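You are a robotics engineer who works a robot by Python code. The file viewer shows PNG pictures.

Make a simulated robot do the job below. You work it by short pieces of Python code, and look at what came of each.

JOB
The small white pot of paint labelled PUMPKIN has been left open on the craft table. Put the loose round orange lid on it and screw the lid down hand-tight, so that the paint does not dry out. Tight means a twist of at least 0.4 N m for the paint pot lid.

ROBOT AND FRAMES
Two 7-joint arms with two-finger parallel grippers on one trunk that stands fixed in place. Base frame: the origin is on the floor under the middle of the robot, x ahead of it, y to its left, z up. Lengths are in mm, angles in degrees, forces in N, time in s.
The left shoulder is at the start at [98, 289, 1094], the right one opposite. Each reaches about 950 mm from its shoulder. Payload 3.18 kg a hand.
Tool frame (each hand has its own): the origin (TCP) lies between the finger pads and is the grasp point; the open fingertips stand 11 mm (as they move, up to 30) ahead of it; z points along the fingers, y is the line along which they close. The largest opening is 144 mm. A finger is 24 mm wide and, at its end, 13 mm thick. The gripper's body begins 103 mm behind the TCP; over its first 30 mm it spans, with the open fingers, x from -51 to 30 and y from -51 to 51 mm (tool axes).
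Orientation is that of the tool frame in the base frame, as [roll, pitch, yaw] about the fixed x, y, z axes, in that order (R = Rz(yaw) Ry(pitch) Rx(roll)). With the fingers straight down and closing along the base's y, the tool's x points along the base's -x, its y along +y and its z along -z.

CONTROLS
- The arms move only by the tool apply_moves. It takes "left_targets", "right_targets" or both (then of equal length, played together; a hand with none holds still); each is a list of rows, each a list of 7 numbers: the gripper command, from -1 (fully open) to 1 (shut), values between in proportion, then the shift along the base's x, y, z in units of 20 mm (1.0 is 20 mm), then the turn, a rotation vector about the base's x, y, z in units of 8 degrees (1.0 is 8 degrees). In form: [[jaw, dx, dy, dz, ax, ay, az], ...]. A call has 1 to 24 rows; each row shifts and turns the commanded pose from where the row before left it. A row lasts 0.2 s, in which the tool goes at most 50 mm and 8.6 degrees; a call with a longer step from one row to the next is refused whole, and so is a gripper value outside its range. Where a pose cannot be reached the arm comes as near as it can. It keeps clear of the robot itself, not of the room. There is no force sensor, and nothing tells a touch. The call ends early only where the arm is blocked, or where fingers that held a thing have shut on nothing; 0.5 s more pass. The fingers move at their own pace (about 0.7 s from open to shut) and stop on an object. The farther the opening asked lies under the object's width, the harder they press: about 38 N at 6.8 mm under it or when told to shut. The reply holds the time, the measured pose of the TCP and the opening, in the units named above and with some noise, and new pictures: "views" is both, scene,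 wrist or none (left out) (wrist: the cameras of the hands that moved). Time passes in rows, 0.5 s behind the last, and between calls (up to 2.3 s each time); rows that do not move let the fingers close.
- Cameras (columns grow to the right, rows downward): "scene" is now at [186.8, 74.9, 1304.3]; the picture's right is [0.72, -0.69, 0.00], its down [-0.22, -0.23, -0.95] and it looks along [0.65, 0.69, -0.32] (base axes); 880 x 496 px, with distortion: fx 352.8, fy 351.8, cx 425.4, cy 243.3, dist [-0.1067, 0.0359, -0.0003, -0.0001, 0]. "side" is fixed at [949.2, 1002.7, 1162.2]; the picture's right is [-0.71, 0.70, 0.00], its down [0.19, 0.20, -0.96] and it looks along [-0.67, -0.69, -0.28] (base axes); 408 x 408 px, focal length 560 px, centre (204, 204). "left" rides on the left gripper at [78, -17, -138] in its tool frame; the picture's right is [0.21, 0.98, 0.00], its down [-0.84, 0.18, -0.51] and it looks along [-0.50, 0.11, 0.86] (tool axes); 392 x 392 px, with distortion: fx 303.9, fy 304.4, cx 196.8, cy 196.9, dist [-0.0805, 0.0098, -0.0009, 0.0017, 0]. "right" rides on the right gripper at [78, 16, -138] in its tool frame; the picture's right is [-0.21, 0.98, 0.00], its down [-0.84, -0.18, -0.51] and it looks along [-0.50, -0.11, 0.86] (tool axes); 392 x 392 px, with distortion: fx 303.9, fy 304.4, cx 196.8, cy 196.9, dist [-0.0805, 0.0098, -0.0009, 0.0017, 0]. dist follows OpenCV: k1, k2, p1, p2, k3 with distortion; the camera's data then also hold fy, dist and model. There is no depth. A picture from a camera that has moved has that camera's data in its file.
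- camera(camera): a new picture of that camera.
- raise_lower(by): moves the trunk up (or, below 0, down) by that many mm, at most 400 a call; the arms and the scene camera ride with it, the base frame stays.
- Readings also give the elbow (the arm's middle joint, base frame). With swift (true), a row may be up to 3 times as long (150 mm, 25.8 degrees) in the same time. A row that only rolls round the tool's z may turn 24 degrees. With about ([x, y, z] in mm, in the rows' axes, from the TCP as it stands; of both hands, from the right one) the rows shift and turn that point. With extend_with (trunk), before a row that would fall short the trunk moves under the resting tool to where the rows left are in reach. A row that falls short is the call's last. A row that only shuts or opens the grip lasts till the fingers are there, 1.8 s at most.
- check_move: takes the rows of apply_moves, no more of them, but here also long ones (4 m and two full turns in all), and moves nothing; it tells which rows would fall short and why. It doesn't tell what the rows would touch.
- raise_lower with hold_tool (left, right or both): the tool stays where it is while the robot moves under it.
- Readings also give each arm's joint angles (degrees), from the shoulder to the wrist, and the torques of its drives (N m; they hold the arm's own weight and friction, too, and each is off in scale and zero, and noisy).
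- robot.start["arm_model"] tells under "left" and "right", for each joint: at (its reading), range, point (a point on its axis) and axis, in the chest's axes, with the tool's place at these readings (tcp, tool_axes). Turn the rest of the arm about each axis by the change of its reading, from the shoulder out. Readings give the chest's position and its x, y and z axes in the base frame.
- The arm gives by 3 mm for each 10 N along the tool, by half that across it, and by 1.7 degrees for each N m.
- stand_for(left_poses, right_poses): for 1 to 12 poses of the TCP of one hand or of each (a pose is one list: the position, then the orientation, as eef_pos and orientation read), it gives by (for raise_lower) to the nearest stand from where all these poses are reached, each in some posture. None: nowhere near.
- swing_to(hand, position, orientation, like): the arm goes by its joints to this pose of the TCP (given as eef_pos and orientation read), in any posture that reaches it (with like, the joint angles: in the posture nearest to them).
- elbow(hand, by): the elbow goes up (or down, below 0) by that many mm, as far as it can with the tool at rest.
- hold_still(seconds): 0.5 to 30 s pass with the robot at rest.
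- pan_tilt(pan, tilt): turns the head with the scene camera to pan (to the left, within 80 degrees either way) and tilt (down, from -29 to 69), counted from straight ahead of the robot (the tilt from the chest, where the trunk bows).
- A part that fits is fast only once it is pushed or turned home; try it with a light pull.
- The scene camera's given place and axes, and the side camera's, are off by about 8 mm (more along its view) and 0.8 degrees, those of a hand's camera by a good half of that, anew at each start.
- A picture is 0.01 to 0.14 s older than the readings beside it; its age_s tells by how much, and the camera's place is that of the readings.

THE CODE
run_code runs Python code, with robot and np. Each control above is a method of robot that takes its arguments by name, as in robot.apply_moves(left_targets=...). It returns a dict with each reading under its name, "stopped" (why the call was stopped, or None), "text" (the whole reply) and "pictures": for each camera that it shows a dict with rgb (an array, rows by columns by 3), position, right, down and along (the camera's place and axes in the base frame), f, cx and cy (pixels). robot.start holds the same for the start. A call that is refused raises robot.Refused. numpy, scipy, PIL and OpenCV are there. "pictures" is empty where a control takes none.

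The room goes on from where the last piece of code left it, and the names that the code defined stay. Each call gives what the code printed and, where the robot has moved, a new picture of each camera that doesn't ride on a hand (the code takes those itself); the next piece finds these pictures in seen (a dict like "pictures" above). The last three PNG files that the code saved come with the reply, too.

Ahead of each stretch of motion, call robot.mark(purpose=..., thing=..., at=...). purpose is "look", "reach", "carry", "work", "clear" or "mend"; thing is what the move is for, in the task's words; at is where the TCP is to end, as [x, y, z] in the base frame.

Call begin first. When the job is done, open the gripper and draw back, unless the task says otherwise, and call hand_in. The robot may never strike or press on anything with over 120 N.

Request:
begin()

```text
The code runs in /workdir/runs/start0.
clock: 0.0
left_eef_pos: [361.6, 532.3, 1041.0]
left_orientation: [180.0, 0.1, 180.0]
left_finger_gap: 144.1
left_joint angles: [36.8, 134.2, -19.7, 119.0, 158.9, -95.6, 37.2]
left_joint torques: [4.14, 14.08, 5.46, -5.07, -0.11, 0.11, 0.05]
left_elbow: [25.9, 556.2, 1333.3]
right_eef_pos: [411.4, 80.7, 1049.0]
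right_orientation: [-180.0, -0.1, -180.0]
right_finger_gap: 143.5
right_joint angles: [135.6, -0.1, -88.9, 93.3, -92.3, 108.2, -121.2]
right_joint torques: [17.34, 6.39, 9.87, -4.93, 0.13, 0.19, -0.07]
right_elbow: [405.4, -254.0, 1288.2]
trunk travel left (down, up): [-178.0, 192.0]
chest position: [78.6, -0.0, 1098.3]
chest axes: [[0.9731, 0.0004, -0.2303], [-0.0004, 1.0, 0.0], [0.2303, 0.0001, 0.9731]]
head pan, tilt: [46.4, 18.6]
at 0 s; pictures: scene, side
```

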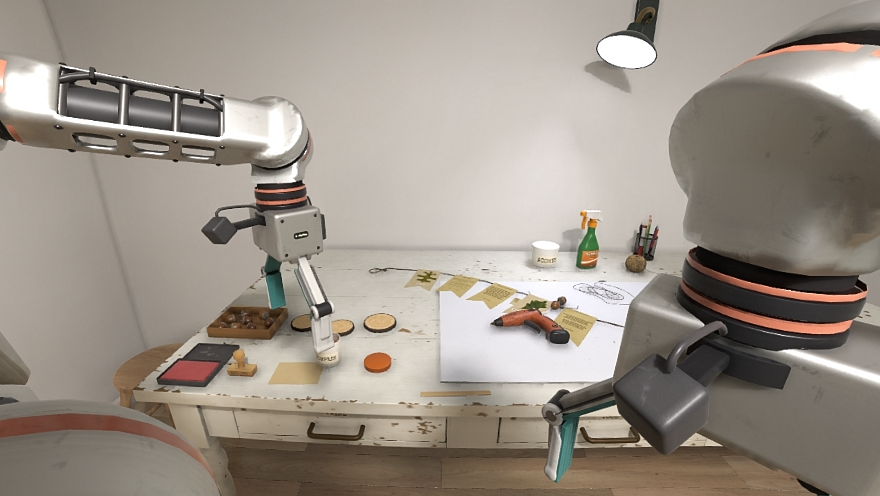

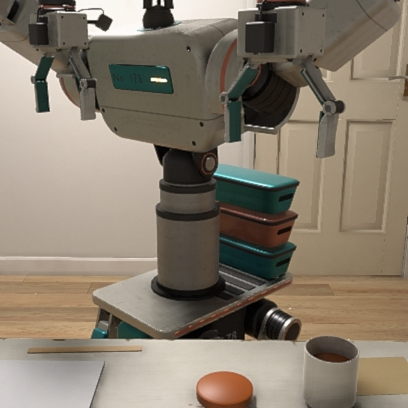

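```python
from PIL import Image
import cv2, json
S=robot.start
print(S.keys())
print(S['arm_model'])
for k,v in S['pictures'].items(): print(k,{a:(b if a!='rgb' else b.shape) for a,b in v.items()})
P={}
for c in ['scene','left','right','side']:
    r=robot.camera(camera=c); p=r['pictures'][c]; P[c]=p
    print(c,{a:(b if a!='rgb' else b.shape) for a,b in p.items()})
def save(p,name,box=None,s=1):
    im=Image.fromarray(p['rgb'])
    if box: im=im.crop(box)
    im=im.resize((int(im.width*s),int(im.height*s)),Image.LANCZOS); im.save(name)
save(P['scene'],'a.png',(250,280,450,420),5)
save(P['left'],'b.png',None,2)
save(P['side'],'c.png',(170,310,408,408),4)
```

```text
dict_keys(['stopped', 'text', 'clock', 'left_eef_pos', 'left_orientation', 'left_finger_gap', 'left_joint angles', 'left_joint torques', 'left_elbow', 'right_eef_pos', 'right_orientation', 'right_finger_gap', 'right_joint angles', 'right_joint torques', 'right_elbow', 'trunk travel left (down, up)', 'chest position', 'chest axes', 'head pan, tilt', 'pictures', 'arm_model'])
{'left': {'at': [36.79, 134.19, -19.75, 119.04, 158.9, -95.6, 37.16], 'range': [[-66.0, 170.0], [-23.0, 147.0], [-147.0, 147.0], [2.0, 144.0], [-164.0, 164.0], [-164.0, 164.0], [-172.0, 172.0]], 'point': [[20.0, 215.6, 0.0], [20.0, 288.6, 0.0], [-25.6, 366.9, 61.0], [-103.8, 557.0, 214.7], [4.7, 564.9, 241.2], [230.5, 532.4, 253.1], [243.2, 532.4, 199.6]], 'axis': [[0.0, -1.0, 0.0], [0.8008, 0.0, 0.5989], [0.4174, -0.7171, -0.5582], [0.1336, 0.656, -0.7429], [-0.9885, 0.1421, -0.0522], [-0.6246, -0.6899, 0.366], [-0.2305, -0.0002, 0.9731]], 'slides': [False, False, False, False, False, False, False], 'tcp': [288.4, 532.4, 8.9], 'tool_axes': [[-0.9731, 0.0004, -0.2305], [0.0004, 1.0, 0.0003], [0.2305, 0.0002, -0.9731]]}, 'right': {'at': [135.55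, -0.12, -88.9, 93.29, -92.33, 108.21, -121.19], 'range': [[-66.0, 170.0], [-23.0, 147.0], [-147.0, 147.0], [2.0, 144.0], [-164.0, 164.0], [-164.0, 164.0], [-172.0, 172.0]], 'point': [[20.0, -215.6, 0.0], [20.0, -288.6, 0.0], [96.5, -288.3, 78.0], [274.4, -256.5, 260.2], [290.3, -147.4, 279.4], [277.7, 80.7, 272.8], [290.3, 80.7, 219.2]], 'axis': [[0.0, -1.0, 0.0], [0.7139, 0.0, -0.7003], [0.7003, 0.0021, 0.7139], [-0.7137, -0.0192, 0.7002], [-0.0554, 0.998, -0.0291], [-0.6067, 0.4484, -0.6564], [0.229, 0.0003, -0.9734]], 'slides': [False, False, False, False, False, False, False], 'tcp': [335.2, 80.7, 28.4], 'tool_axes': [[-0.9734, -0.0002, -0.229], [-0.0002, 1.0, 0.0002], [0.229, 0.0003, -0.9734]]}}
scene {'position': array([ 186.8,   74.9, 1304.3]), 'right': array([ 0.7249, -0.6889,  0.    ]), 'down': array([-0.2196, -0.2311, -0.9478]), 'along': array([ 0.6529,  0.6871, -0.3187]), 'f': 352.8, 'cx': 425.4, 'cy': 243.3, 'fy': 351.8, 'dist': array([-1.067e-01,  3.590e-02, -3.000e-04, -1.000e-04,  0.000e+00]), 'model': 'radial', 'age_s': 0.039, 'rgb': (496, 880, 3)}
right {'position': array([ 333.9,   97. , 1189.5]), 'right': array([2.088e-01, 9.780e-01, 4.000e-04]), 'down': array([ 0.8439, -0.1804,  0.5053]), 'along': array([ 0.4943, -0.1052, -0.8629]), 'f': 303.9, 'cx': 196.8, 'cy': 196.9, 'fy': 304.4, 'dist': array([-0.0805,  0.0098, -0.0009,  0.0017,  0.    ]), 'model': 'radial', 'age_s': 0.044, 'rgb': (392, 392, 3)}
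left {'position': array([ 282.4,  516.2, 1179.8]), 'right': array([-0.2078,  0.9782, -0.0015]), 'down': array([0.8425, 0.1797, 0.5079]), 'along': array([ 0.4971,  0.1042, -0.8614]), 'f': 303.9, 'cx': 196.8, 'cy': 196.9, 'fy': 304.4, 'dist': array([-0.0805,  0.0098, -0.0009,  0.0017,  0.    ]), 'model': 'radial', 'age_s': 0.027, 'rgb': (392, 392, 3)}
side {'position': array([ 949.2, 1002.7, 1162.2]), 'right': array([-0.714 ,  0.7002,  0.    ]), 'down': array([ 0.1931,  0.1969, -0.9612]), 'along': array([-0.673 , -0.6863, -0.2758]), 'f': 560.5, 'cx': 204.0, 'cy': 204.0, 'age_s': 0.031, 'rgb': (408, 408, 3)}
scene {'position': array([ 186.8,   74.9, 1304.3]), 'right': array([ 0.7249, -0.6889,  0.    ]), 'down': array([-0.2196, -0.2311, -0.9478]), 'along': array([ 0.6529,  0.6871, -0.3187]), 'f': 352.8, 'cx': 425.4, 'cy': 243.3, 'fy': 351.8, 'dist': array([-1.067e-01,  3.590e-02, -3.000e-04, -1.000e-04,  0.000e+00]), 'model': 'radial', 'age_s': 0.039, 'rgb': (496, 880, 3)}
left {'position': array([ 282.4,  516.2, 1179.8]), 'right': array([-0.2078,  0.9782, -0.0015]), 'down': array([0.8425, 0.1797, 0.5079]), 'along': array([ 0.4971,  0.1042, -0.8614]), 'f': 303.9, 'cx': 196.8, 'cy': 196.9, 'fy': 304.4, 'dist': array([-0.0805,  0.0098, -0.0009,  0.0017,  0.    ]), 'model': 'radial', 'age_s': 0.027, 'rgb': (392, 392, 3)}
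right {'position': array([ 333.9,   97. , 1189.5]), 'right': array([2.088e-01, 9.780e-01, 4.000e-04]), 'down': array([ 0.8439, -0.1804,  0.5053]), 'along': array([ 0.4943, -0.1052, -0.8629]), 'f': 303.9, 'cx': 196.8, 'cy': 196.9, 'fy': 304.4, 'dist': array([-0.0805,  0.0098, -0.0009,  0.0017,  0.    ]), 'model': 'radial', 'age_s': 0.044, 'rgb': (392, 392, 3)}
side {'position': array([ 949.2, 1002.7, 1162.2]), 'right': array([-0.714 ,  0.7002,  0.    ]), 'down': array([ 0.1931,  0.1969, -0.9612]), 'along': array([-0.673 , -0.6863, -0.2758]), 'f': 560.5, 'cx': 204.0, 'cy': 204.0, 'age_s': 0.031, 'rgb': (408, 408, 3)}
at 0 s; pictures: a.png, b.png, c.png
```

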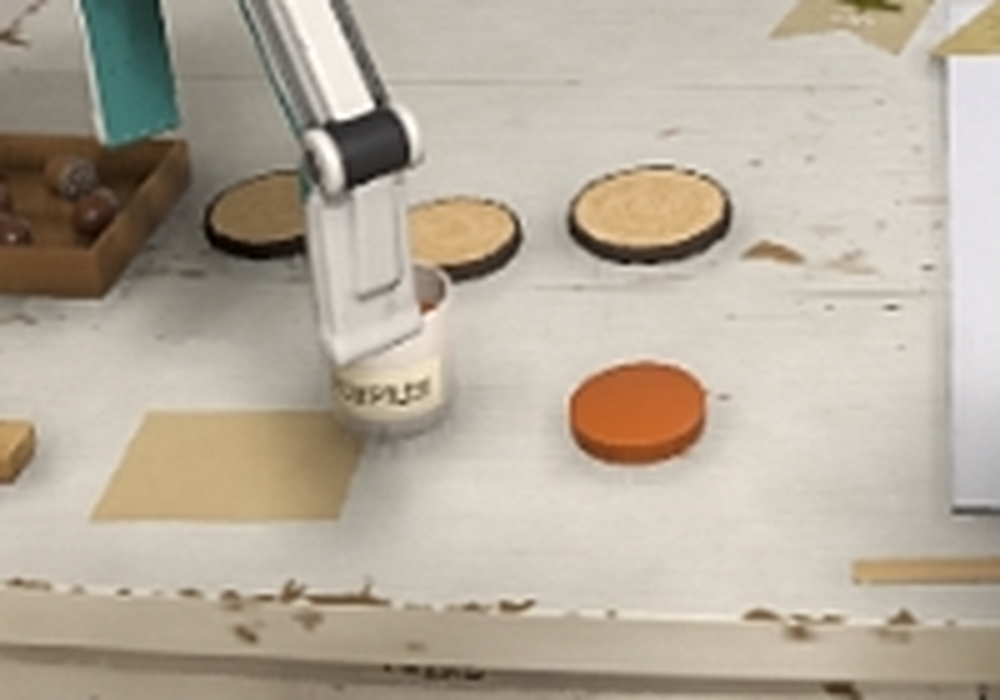

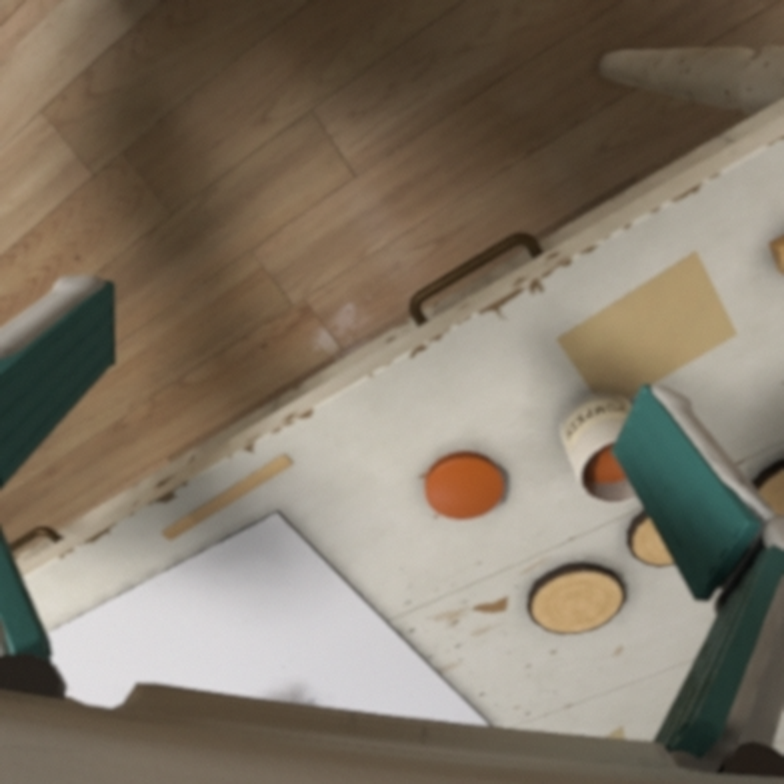

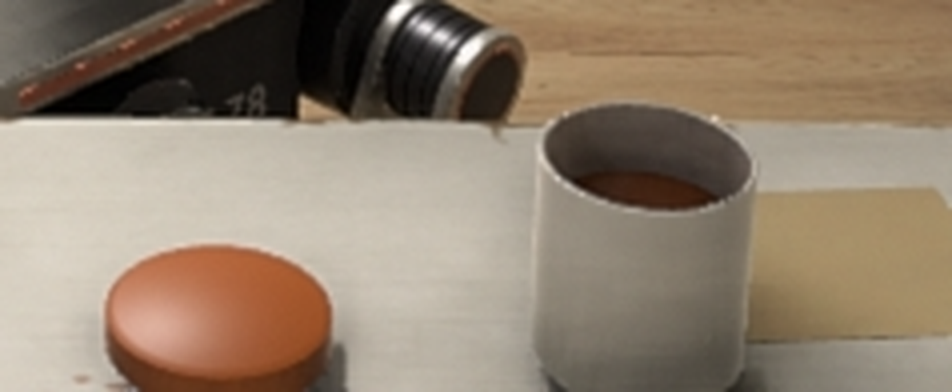

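```python
def ray(p,u,v):
    K=np.array([[p['f'],0,p['cx']],[0,p.get('fy',p['f']),p['cy']],[0,0,1]])
    d=np.array(p.get('dist',np.zeros(5)),float)
    x,y=cv2.undistortPointsIter(np.array([[[u,v]]],float),K,d,None,None,(3,100,1e-9))[0,0]
    r=x*p['right']+y*p['down']+p['along']
    return np.array(p['position'],float),r/np.linalg.norm(r)
def proj(p,X):
    X=np.atleast_2d(X)-p['position']
    c=np.stack([X@p['right'],X@p['down'],X@p['along']],1)
    K=np.array([[p['f'],0,p['cx']],[0,p.get('fy',p['f']),p['cy']],[0,0,1]])
    return cv2.projectPoints(c,np.zeros(3),np.zeros(3),K,np.array(p.get('dist',np.zeros(5)),float))[0][:,0]
def tri(*rs):
    A=np.zeros((3,3));b=np.zeros(3)
    for o,d in rs:
        M=np.eye(3)-np.outer(d,d);A+=M;b+=M@o
    X=np.linalg.solve(A,b)
    return X,[round(float(np.linalg.norm(np.cross(X-o,d))),1) for o,d in rs]
def onz(p,u,v,z):
    o,d=ray(p,u,v); return o+d*(z-o[2])/d[2]
np.set_printoptions(precision=1,suppress=True)
print('lid',tri(ray(P['side'],224.3,387.3),ray(P['scene'],377.1,360.3),ray(P['left'],231.5,243.5)))
print('lid',tri(ray(P['side'],224.3,387.3),ray(P['left'],231.5,243.5)))
print('pot',tri(ray(P['side'],331.3,348.8),ray(P['left'],308,234)))
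print('paper corner',tri(ray(P['side'],105,360),ray(P['scene'],440.5,381.5),ray(P['left'],139,256)))
print('stick',tri(ray(P['side'],142,349),ray(P['scene'],420.5,394),ray(P['left'],145,229.5)))
save(P['right'],'a.png',None,2)
save(P['scene'],'b.png',(100,200,680,460),2.5)
save(P['left'],'c.png',(190,170,350,330),6)
```

```text
lid (array([565.7, 634.7, 802.4]), [5.9, 3.8, 5.9])
lid (array([566.7, 636.6, 805.3]), [5.3, 5.3])
pot (array([492.8, 719.5, 854.8]), [5.5, 5.5])
paper corner (array([623.3, 492. , 798.7]), [6.5, 6.0, 7.4])
stick (array([571.1, 496.4, 794. ]), [6.8, 5.1, 7.5])
at 0 s; pictures: a.png, b.png, c.png
```

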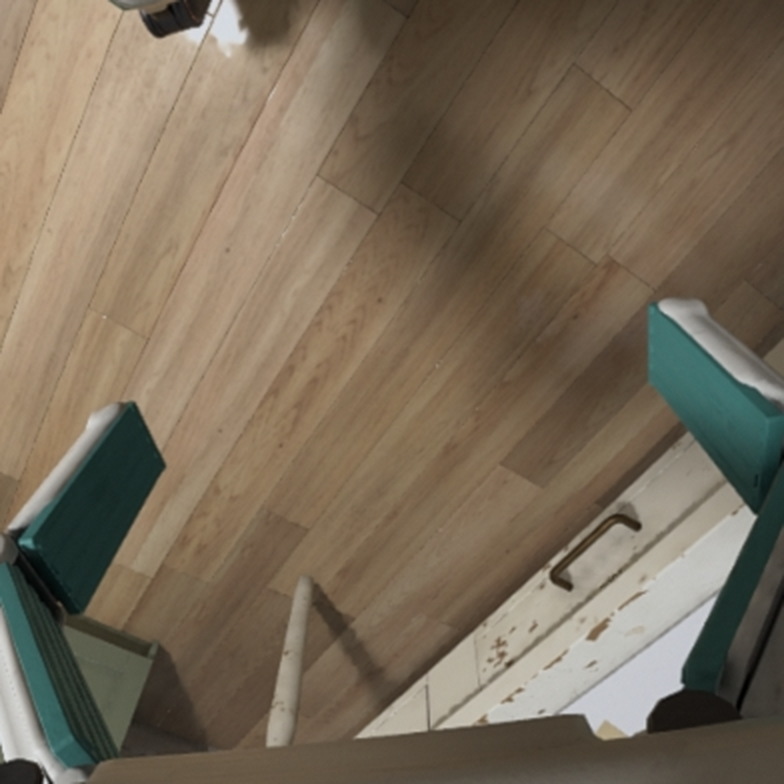

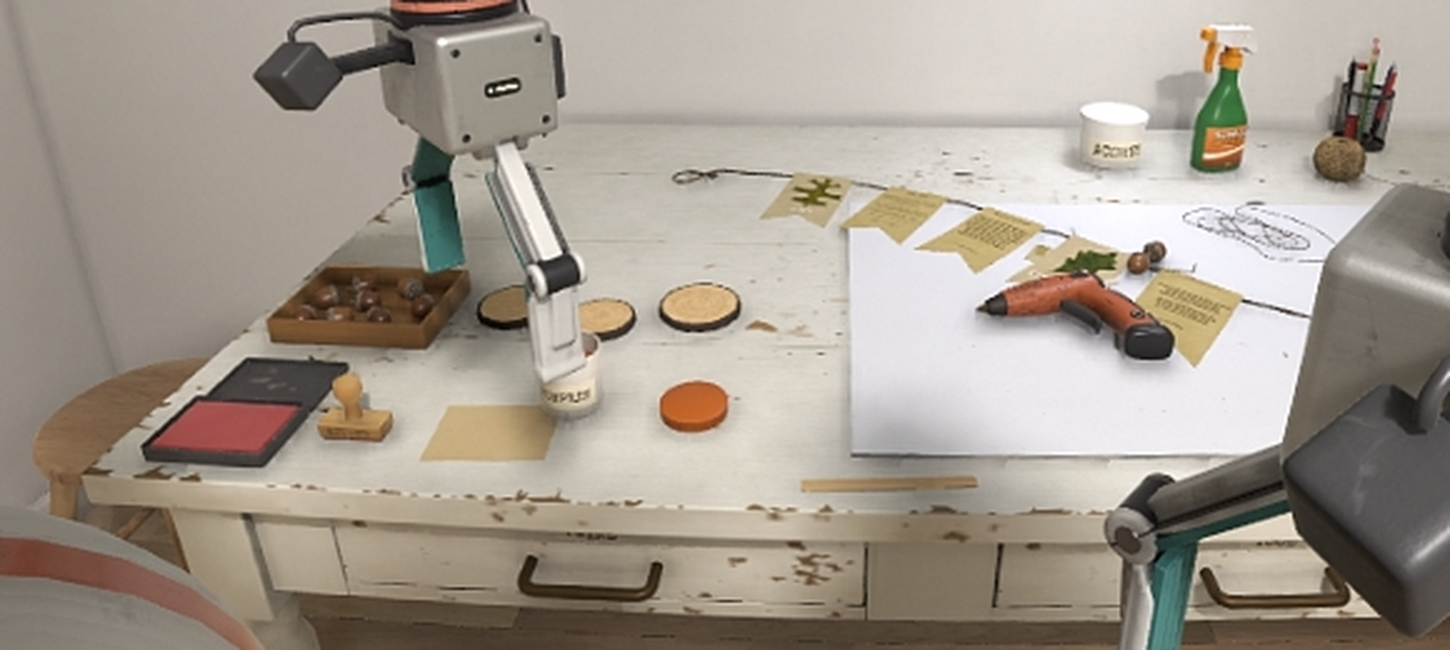

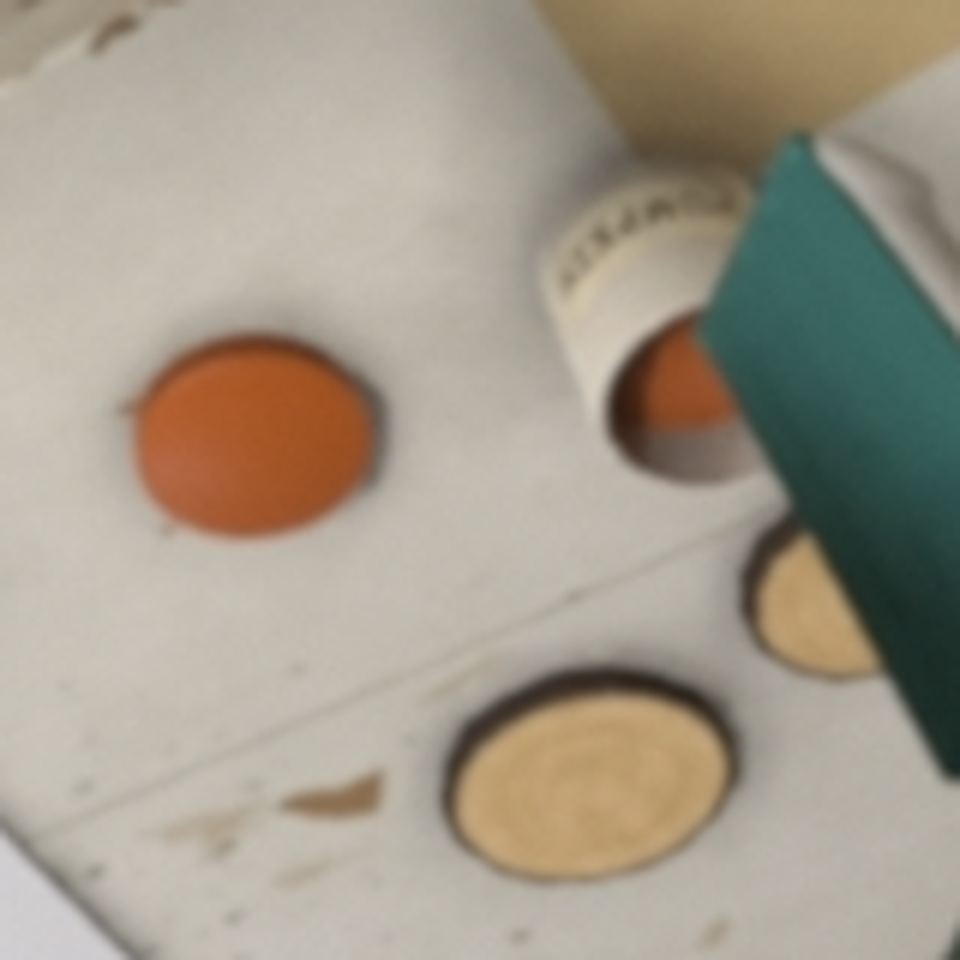

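```python
from scipy.spatial.transform import Rotation as Rot, Slerp
from scipy.optimize import least_squares
def Rm(o): return Rot.from_euler('xyz',o,degrees=True).as_matrix()
def eul(R): return Rot.from_matrix(R).as_euler('xyz',degrees=True)
def Rdown(az):  # tool y azimuth
    a=np.radians(az); y=np.array([np.cos(a),np.sin(a),0]); z=np.array([0,0,-1.]); return np.stack([np.cross(y,z),y,z],1)
def Rside(az,tilt=0,up=1):
    a=np.radians(az);t=np.radians(tilt); z=np.array([np.cos(a)*np.cos(t),np.sin(a)*np.cos(t),-np.sin(t)])
    x=up*np.array([np.cos(a)*np.sin(t),np.sin(a)*np.sin(t),np.cos(t)]); return np.stack([x,np.cross(z,x),z],1)
for pos in [(493,720,820),(520,680,820),(530,560,820),(520,480,880),(500,430,880)]:
    for az in (60,75):
        r=robot.stand_for(right_poses=[list(pos)+list(eul(Rside(az,1)))])
        print(pos,az,r['text'][:200])
# table edge
for uv in [(20,290),(200,175),(380,72)]: print(onz(P['left'],*uv,792))
for uv in [(135,390),(300,398),(540,404)]: print(onz(P['scene'],*uv,792))
AM=S['arm_model']
def fk(hand,q,st=S,full=False):
    m=AM[hand]; R=np.eye(3); t=np.zeros(3); pts=[]
    for i in range(7):
        ax=np.array(m['axis'][i]);ax/=np.linalg.norm(ax); p=np.array(m['point'][i])
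        pts.append(R@p+t)
        Ri=Rot.from_rotvec(ax*np.radians(q[i]-m['at'][i])).as_matrix()
        t=R@(p-Ri@p)+t; R=R@Ri
    C=np.array(st['chest axes']).T; c=np.array(st['chest position'])
    pos=C@(R@np.array(m['tcp'])+t)+c; Rt=C@R@np.array(m['tool_axes']).T
    if full: return pos,Rt,[C@p+c for p in pts]
    return pos,Rt
print(fk('left',S['left_joint angles']),fk('right',S['right_joint angles']))
```

```text
(493, 720, 820) 60 by: None
(493, 720, 820) 75 by: None
(520, 680, 820) 60 by: None
(520, 680, 820) 75 by: None
(530, 560, 820) 60 by: None
(530, 560, 820) 75 by: None
(520, 480, 880) 60 by: None
(520, 480, 880) 75 by: None
(500, 430, 880) 60 by: None
(500, 430, 880) 75 by: None
[777. 277. 792.]
[470.  560.1 792. ]
[284.9 746.5 792. ]
[126.6 896.4 792. ]
[382.8 645.7 792. ]
[716.8 306.8 792. ]
(array([ 361.4,  532.6, 1041. ]), array([[-1., -0.,  0.],
       [-0.,  1.,  0.],
       [-0.,  0., -1.]])) (array([ 411.3,   80.8, 1049.1]), array([[-1., -0., -0.],
       [-0.,  1.,  0.],
       [ 0.,  0., -1.]]))
at 0 s; pictures: scene, side
```

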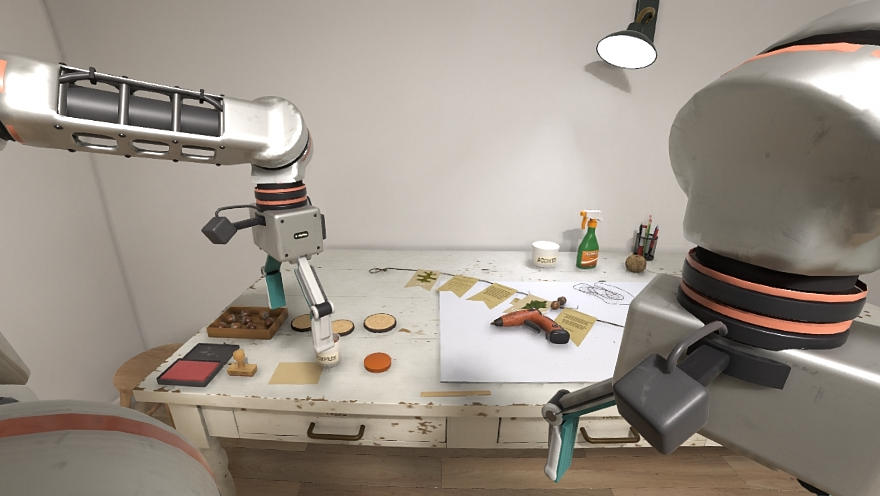

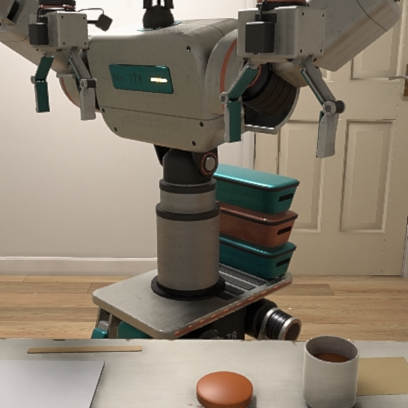

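```python
def ik(hand,pos,R,q0,st=S,marg=4,w=0.002):
    rg=np.array(AM[hand]['range']); q0=np.clip(np.array(q0,float),rg[:,0]+marg+.1,rg[:,1]-marg-.1)
    def f(q):
        p,Rt=fk(hand,q,st); return np.r_[p-pos,200*Rot.from_matrix(Rt@R.T).as_rotvec(),w*(q-q0)]
    s=least_squares(f,q0,bounds=(rg[:,0]+marg,rg[:,1]-marg),max_nfev=80)
    return s.x,np.linalg.norm(s.fun[:6])
for pos in [(500,400,900),(500,350,900),(600,350,900),(600,300,900),(700,300,900),(750,250,900),(450,400,950),(500,400,1000),(550,400,950),(450,300,950)]:
    for az in (50,70,90):
        r=robot.stand_for(right_poses=[list(pos)+list(eul(Rside(az,1)))])
        q,e=ik('right',np.array(pos),Rside(az),S['right_joint angles'])
        print(pos,az,r['text'][:60],q,round(e,1))
```

```text
(500, 400, 900) 50 by: None [ 65.1 -19.  -90.   79.7 -18.7 -53.1 -83.5] 8.7
(500, 400, 900) 70 by: -100.0 [ 69.4 -13.6 -87.4  77.6 -21.  -22.9 -92.4] 0.0
(500, 400, 900) 90 by: -100.0 [ 67.2 -14.7 -75.5  64.8 -59.9  19.8 -81.2] 0.0
(500, 350, 900) 50 by: 0.0 [  43.   -16.1  -72.    89.2  -21.9  -43.4 -116.4] 0.0
(500, 350, 900) 70 by: 0.0 [ 70.5  -5.4 -88.6  88.  -19.  -25.8 -91.4] 0.0
(500, 350, 900) 90 by: -100.0 [ 66.3  -6.1 -75.5  75.8 -66.8  18.8 -72.3] 0.0
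(600, 350, 900) 50 by: -100.0 [  57.5  -15.4  -71.7   75.   -21.2  -33.9 -106.4] 0.0
(600, 350, 900) 70 by: -100.0 [ 73.7  -8.2 -83.6  69.7 -36.2  -7.4 -81.2] 0.0
(600, 350, 900) 90 by: -100.0 [  73.5  -13.6  -72.1   49.   -44.3   36.6 -102.8] 0.0
(600, 300, 900) 50 by: 0.0 [  60.9   -6.1  -76.1   85.4  -17.3  -38.6 -100.5] 0.0
(600, 300, 900) 70 by: -100.0 [ 74.6   0.3 -85.1  79.4 -33.4  -9.5 -80.9] 0.0
(600, 300, 900) 90 by: -100.0 [ 71.1  -4.8 -70.4  61.  -50.2  35.4 -96. ] 0.0
(700, 300, 900) 50 by: -100.0 [ 68.4  -9.8 -73.2  65.3 -24.3 -21.8 -95.9] 0.0
(700, 300, 900) 70 by: -100.0 [ 68.9 -10.6 -62.   53.1 -61.5  19.2 -84.9] 0.0
(700, 300, 900) 90 by: -100.0 [  85.5  -19.   -89.9   19.6  -15.4   57.4 -123.1] 11.0
(750, 250, 900) 50 by: -100.0 [ 72.2  -4.6 -73.9  62.6 -29.7 -14.5 -88.9] 0.0
(750, 250, 900) 70 by: -100.0 [ 70.  -10.  -53.   45.2 -63.7  31.5 -94.3] 0.0
(750, 250, 900) 90 by: -100.0 [  85.   -19.   -70.4   10.3  -39.4   66.1 -122.3] 23.6
(450, 400, 950) 50 by: None [ 67.4 -19.  -90.   90.3  -9.8 -62.4 -86.7] 16.7
(450, 400, 950) 70 by: 0.0 [ 73.9 -13.9 -89.1  88.8  -8.  -36.4 -94.1] 0.0
(450, 400, 950) 90 by: -100.0 [ 81.4 -11.2 -90.3  79.2 -40.7  -0.6 -70.9] 0.0
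(500, 400, 1000) 50 by: None [ 82.5 -19.  -90.   87.4   0.8 -62.  -80.3] 13.5
(500, 400, 1000) 70 by: 0.0 [ 87.2 -13.5 -90.3  84.7  -4.  -32.5 -85.9] 0.0
(500, 400, 1000) 90 by: -100.0 [ 84.5 -12.3 -83.1  72.6 -56.    9.7 -59.5] 0.0
(550, 400, 950) 50 by: None [ 77.4 -19.  -90.   77.2  -9.5 -51.5 -80.3] 8.3
(550, 400, 950) 70 by: 0.0 [ 80.8 -14.  -88.7  73.2 -17.8 -19.6 -85.3] 0.0
(550, 400, 950) 90 by: -100.0 [ 77.4 -16.3 -76.6  57.  -45.1  23.8 -88.6] 0.0
(450, 300, 950) 50 by: 0.0 [  50.2   -9.2  -79.4  108.   -10.5  -63.7 -108. ] 0.0
(450, 300, 950) 70 by: 0.0 [ 76.    1.6 -90.8 107.6  -6.7 -40.8 -90.9] 0.0
(450, 300, 950) 90 by: 0.0 [ 83.2   4.8 -92.1  97.7 -35.9  -4.1 -72.4] 0.0
at 0 s; pictures: scene, side
```

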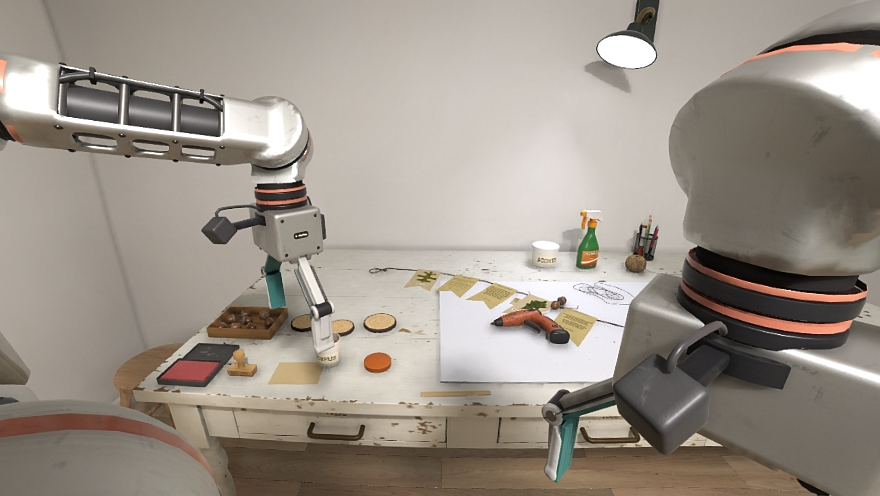

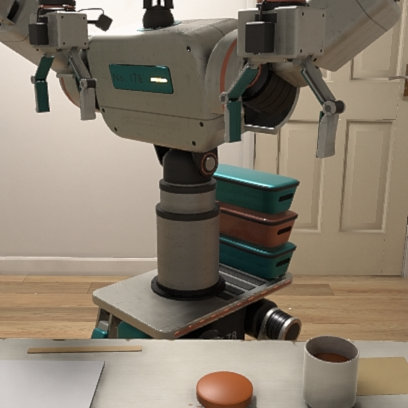

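```python
def jaw(gap): return float(np.clip(1-2*gap/144.,-1,1))
def row(j,dp,dr): return [float(j)]+[float(x)/20 for x in dp]+[float(x)/8 for x in dr]
def rv(R1,R0): return np.degrees(Rot.from_matrix(R1@R0.T).as_rotvec())
def pose(st,h): return np.array(st[h+'_eef_pos'],float),Rm(st[h+'_orientation'])
pr,Rr=pose(S,'right'); pl,Rl=pose(S,'left')
for H,az in [((550,380,950),70),((600,380,950),65),((660,380,980),65),((680,370,1000),60),((700,350,980),60),((650,350,950),60)]:
    r=robot.check_move(right_targets=[row(-1,np.array(H)-pr,rv(Rside(az),Rr))])
    print(H,az,rv(Rside(az),Rr),r['text'],'\n',ik('right',np.array(H),Rside(az),S['right_joint angles']))
r=robot.check_move(left_targets=[row(-1,np.array([493,720,950])-pl,[0,0,0]),row(-1,[0,0,-85],[0,0,0]),row(-1,[0,0,85],[0,0,0]),row(-1,[107,-340,50],[0,0,-25]),row(-1,[0,0,50],[0,0,0]),row(-1,[-34,255,-130],[0,0,120]),row(-1,[0,0,-98],[0,0,0]),row(-1,[0,0,98],[0,0,0]),row(-1,[34,-255,100],[0,0,0]),row(-1,[0,0,0],[0,0,-160]),row(-1,[0,0,0],[0,0,-150])])
print(r)
```

```text
(550, 380, 950) 70 [ 83.7  58.6 -83.8] every row is in reach 
 (array([ 81.2, -10.6, -89.2,  77.7, -16.8, -21. , -85. ]), np.float64(0.00044045381962252127))
(600, 380, 950) 65 [ 87.2  55.5 -87.3] every row is in reach 
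 (array([ 80.5, -12.9, -86.3,  69.9, -17.7, -19.8, -86.3]), np.float64(0.00043824054953850276))
(660, 380, 980) 65 [ 87.2  55.5 -87.3] every row is in reach 
 (array([ 86.7, -15.8, -85.8,  57.3, -25.9,  -9.1, -77.6]), np.float64(0.0004592530095716833))
(680, 370, 1000) 60 [ 90.6  52.3 -90.8] every row is in reach 
 (array([ 89.6, -15.5, -86.7,  58.5, -15.1, -15.9, -81.7]), np.float64(0.0004502629293427551))
(700, 350, 980) 60 [ 90.6  52.3 -90.8] every row is in reach 
 (array([ 86.7, -13.6, -84.6,  56.7, -22.9, -11.4, -79.9]), np.float64(0.00045639396923380344))
(650, 350, 950) 60 [ 90.6  52.3 -90.8] every row is in reach 
 (array([ 80.3, -10.9, -84. ,  67.7, -17.6, -20. , -87.2]), np.float64(0.0004366477904494868))
{'stopped': None, 'text': 'every row is in reach', 'every row is in reach': '', 'pictures': {}}
at 0 s; pictures: scene, side
```

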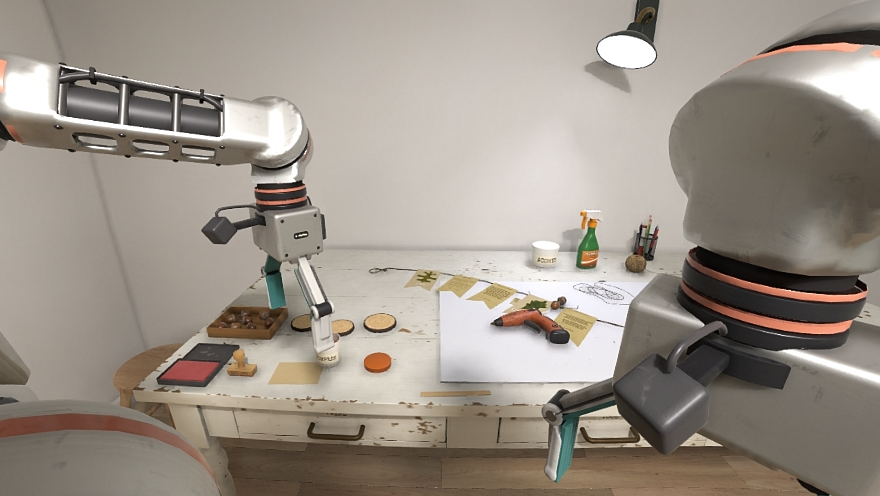

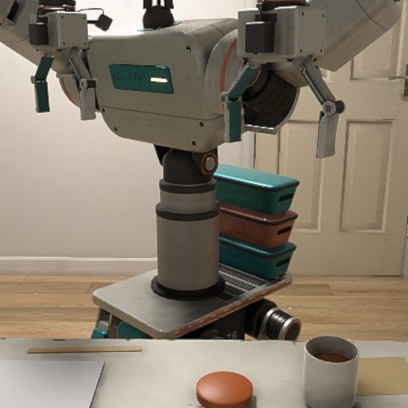

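```python
def shot(c,n=4):
    ps=[robot.camera(camera=c)['pictures'][c] for _ in range(n)]
    p=dict(ps[0]); p['rgb']=np.mean([q['rgb'].astype(float) for q in ps],0).round().astype(np.uint8)
    for k in ('position','right','down','along'): p[k]=np.mean([q[k] for q in ps],0)
    return p
LOG={}
st=S
def snap(name,cams=('left','side','scene'),n=4):
    LOG[name]={c:shot(c,n) for c in cams}; LOG[name]['st']=st; return LOG[name]
snap('start')
def show(s):
    for k in s:
        if k in('pictures','text','arm_model'):continue
        print(k,s[k])
def seg(p0,R0,p1,R1,n,j0,j1=None,via=None,rot=None):
    """smooth rows; via: bezier control points"""
    if j1 is None:j1=j0
    t=np.linspace(0,1,n+1); s=0.35*t+0.65*(1-np.cos(np.pi*t))/2
    cp=[np.array(p0,float)]+[np.array(v,float) for v in (via or [])]+[np.array(p1,float)]
    def bez(u):
        c=cp
        while len(c)>1: c=[a*(1-u)+b*u for a,b in zip(c[:-1],c[1:])]
        return c[0]
    w=rv(R1,R0) if rot is None else np.array(rot,float)
    return [row(j1,bez(s[i+1])-bez(s[i]),w*(s[i+1]-s[i])) for i in range(n)]
robot.mark(purpose='reach',thing='pot of paint labelled PUMPKIN',at=[493,720,865])
st=robot.apply_moves(left_targets=seg(pl,Rl,[492,719,950],Rdown(90),9,jaw(95)))
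show(st)
L=snap('prepot')
save(L['left'],'a.png',None,2.5); save(L['side'],'b.png',None,2.5)
```

```text
stopped None
clock 2.5
left_eef_pos [490.9, 718.4, 949.4]
left_orientation [180.0, 0.0, 179.9]
left_finger_gap 95.1
left_joint angles [-3.1, 114.3, 2.7, 75.3, 146.9, -99.2, 18.0]
left_joint torques [12.25, 20.62, 6.61, -3.05, -0.19, 0.16, 0.12]
left_elbow [167.9, 620.5, 1227.8]
right_eef_pos [411.3, 80.6, 1049.1]
right_orientation [-180.0, -0.1, -180.0]
right_finger_gap 144.1
right_joint angles [135.4, -0.1, -89.0, 93.3, -92.3, 108.1, -121.2]
right_joint torques [16.99, 6.59, 9.91, -4.98, 0.14, 0.18, -0.07]
right_elbow [402.8, -253.6, 1285.5]
left joints allow a turn about the tool's z of [210.0, -170.0]
trunk travel left (down, up) [-178.0, 192.0]
chest position [78.9, 0.2, 1099.0]
chest axes [[0.9736, 0.0, -0.2285], [0.0, 1.0, 0.0001], [0.2285, -0.0001, 0.9736]]
head pan, tilt [46.4, 18.6]
at 2 s; pictures: scene, side, a.png, b.png
```

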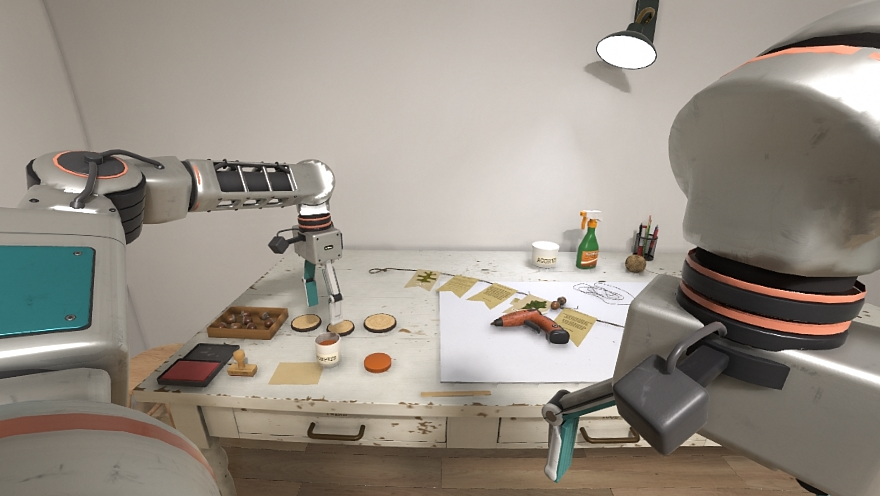

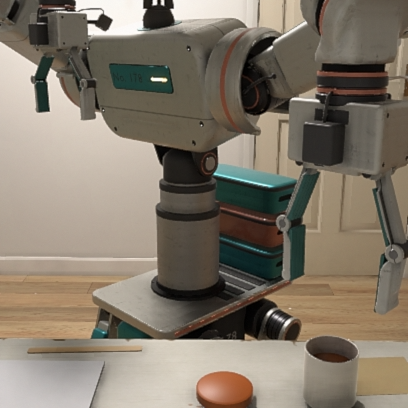

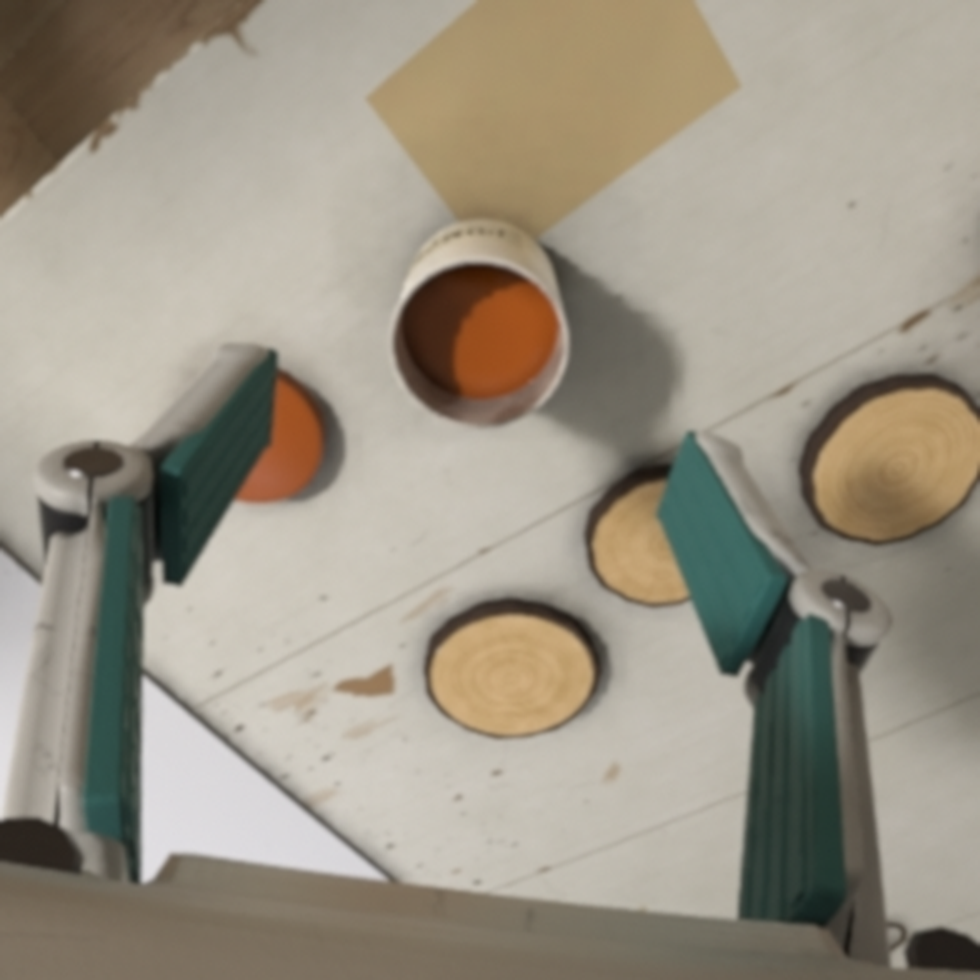

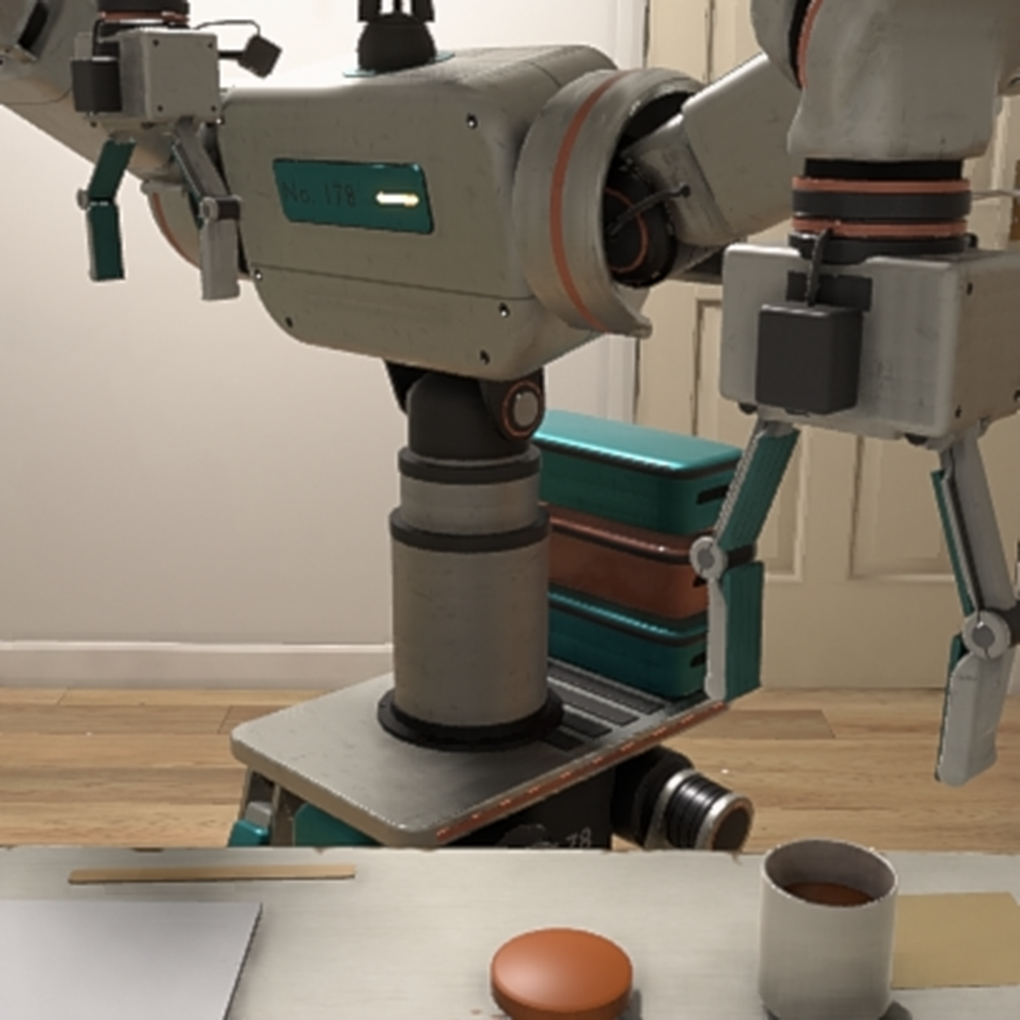

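```python
from PIL import ImageDraw
def zoom(p,box,s,pts=None,curves=None,gain=1.0):
    im=Image.fromarray(np.clip(p['rgb']*gain,0,255).astype(np.uint8)).crop(box); im=im.resize((im.width*s,im.height*s),Image.BICUBIC); d=ImageDraw.Draw(im)
    T=lambda u,v:((u-box[0]+.5)*s,(v-box[1]+.5)*s)
    for u in range((box[0]//10+1)*10,box[2],10):
        x=T(u,0)[0]; d.line([(x,0),(x,6)],fill='yellow'); d.text((x-8,7),str(u),fill='yellow')
    for v in range((box[1]//10+1)*10,box[3],10):
        y=T(0,v)[1]; d.line([(0,y),(6,y)],fill='yellow'); d.text((8,y-5),str(v),fill='yellow')
    for q in (pts if pts is not None else []):
        x,y=T(*q); d.line([(x-4,y),(x+4,y)],fill='red'); d.line([(x,y-4),(x,y+4)],fill='red')
    for c in curves or []:
        for q in c:
            x,y=T(*q); d.ellipse([x-1,y-1,x+1,y+1],fill='lime')
    return im
def sheet(ims,name,cols=3):
    w=max(i.width for i in ims);h=max(i.height for i in ims); o=Image.new('RGB',(w*min(cols,len(ims)),h*((len(ims)+cols-1)//cols)))
    for k,i in enumerate(ims): o.paste(i,(w*(k%cols),h*(k//cols)))
    o.save(name)
def bx(u,v,r=25): return (int(u-r),int(v-r),int(u+r),int(v+r))
A=LOG['start'];B=LOG['prepot']
sheet([zoom(A['left'],bx(50,160,35),7),zoom(A['left'],bx(320,210,35),7),zoom(B['left'],bx(105,160,35),7),zoom(B['left'],bx(275,195,35),7),zoom(B['side'],bx(295,250,35),7),zoom(B['side'],bx(385,285,35),7)],'a.png')
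sheet([zoom(A['side'],bx(235,120,35),7),zoom(A['side'],bx(328,130,35),7),zoom(A['side'],bx(65,100,35),7),zoom(A['scene'],bx(275,290,35),7),zoom(A['scene'],bx(322,330,35),7),zoom(B['scene'],bx(322,305,35),7)],'b.png')
zoom(B['scene'],(260,300,450,410),8).save('c.png')
```

```text
at 2 s; pictures: a.png, b.png, c.png
```

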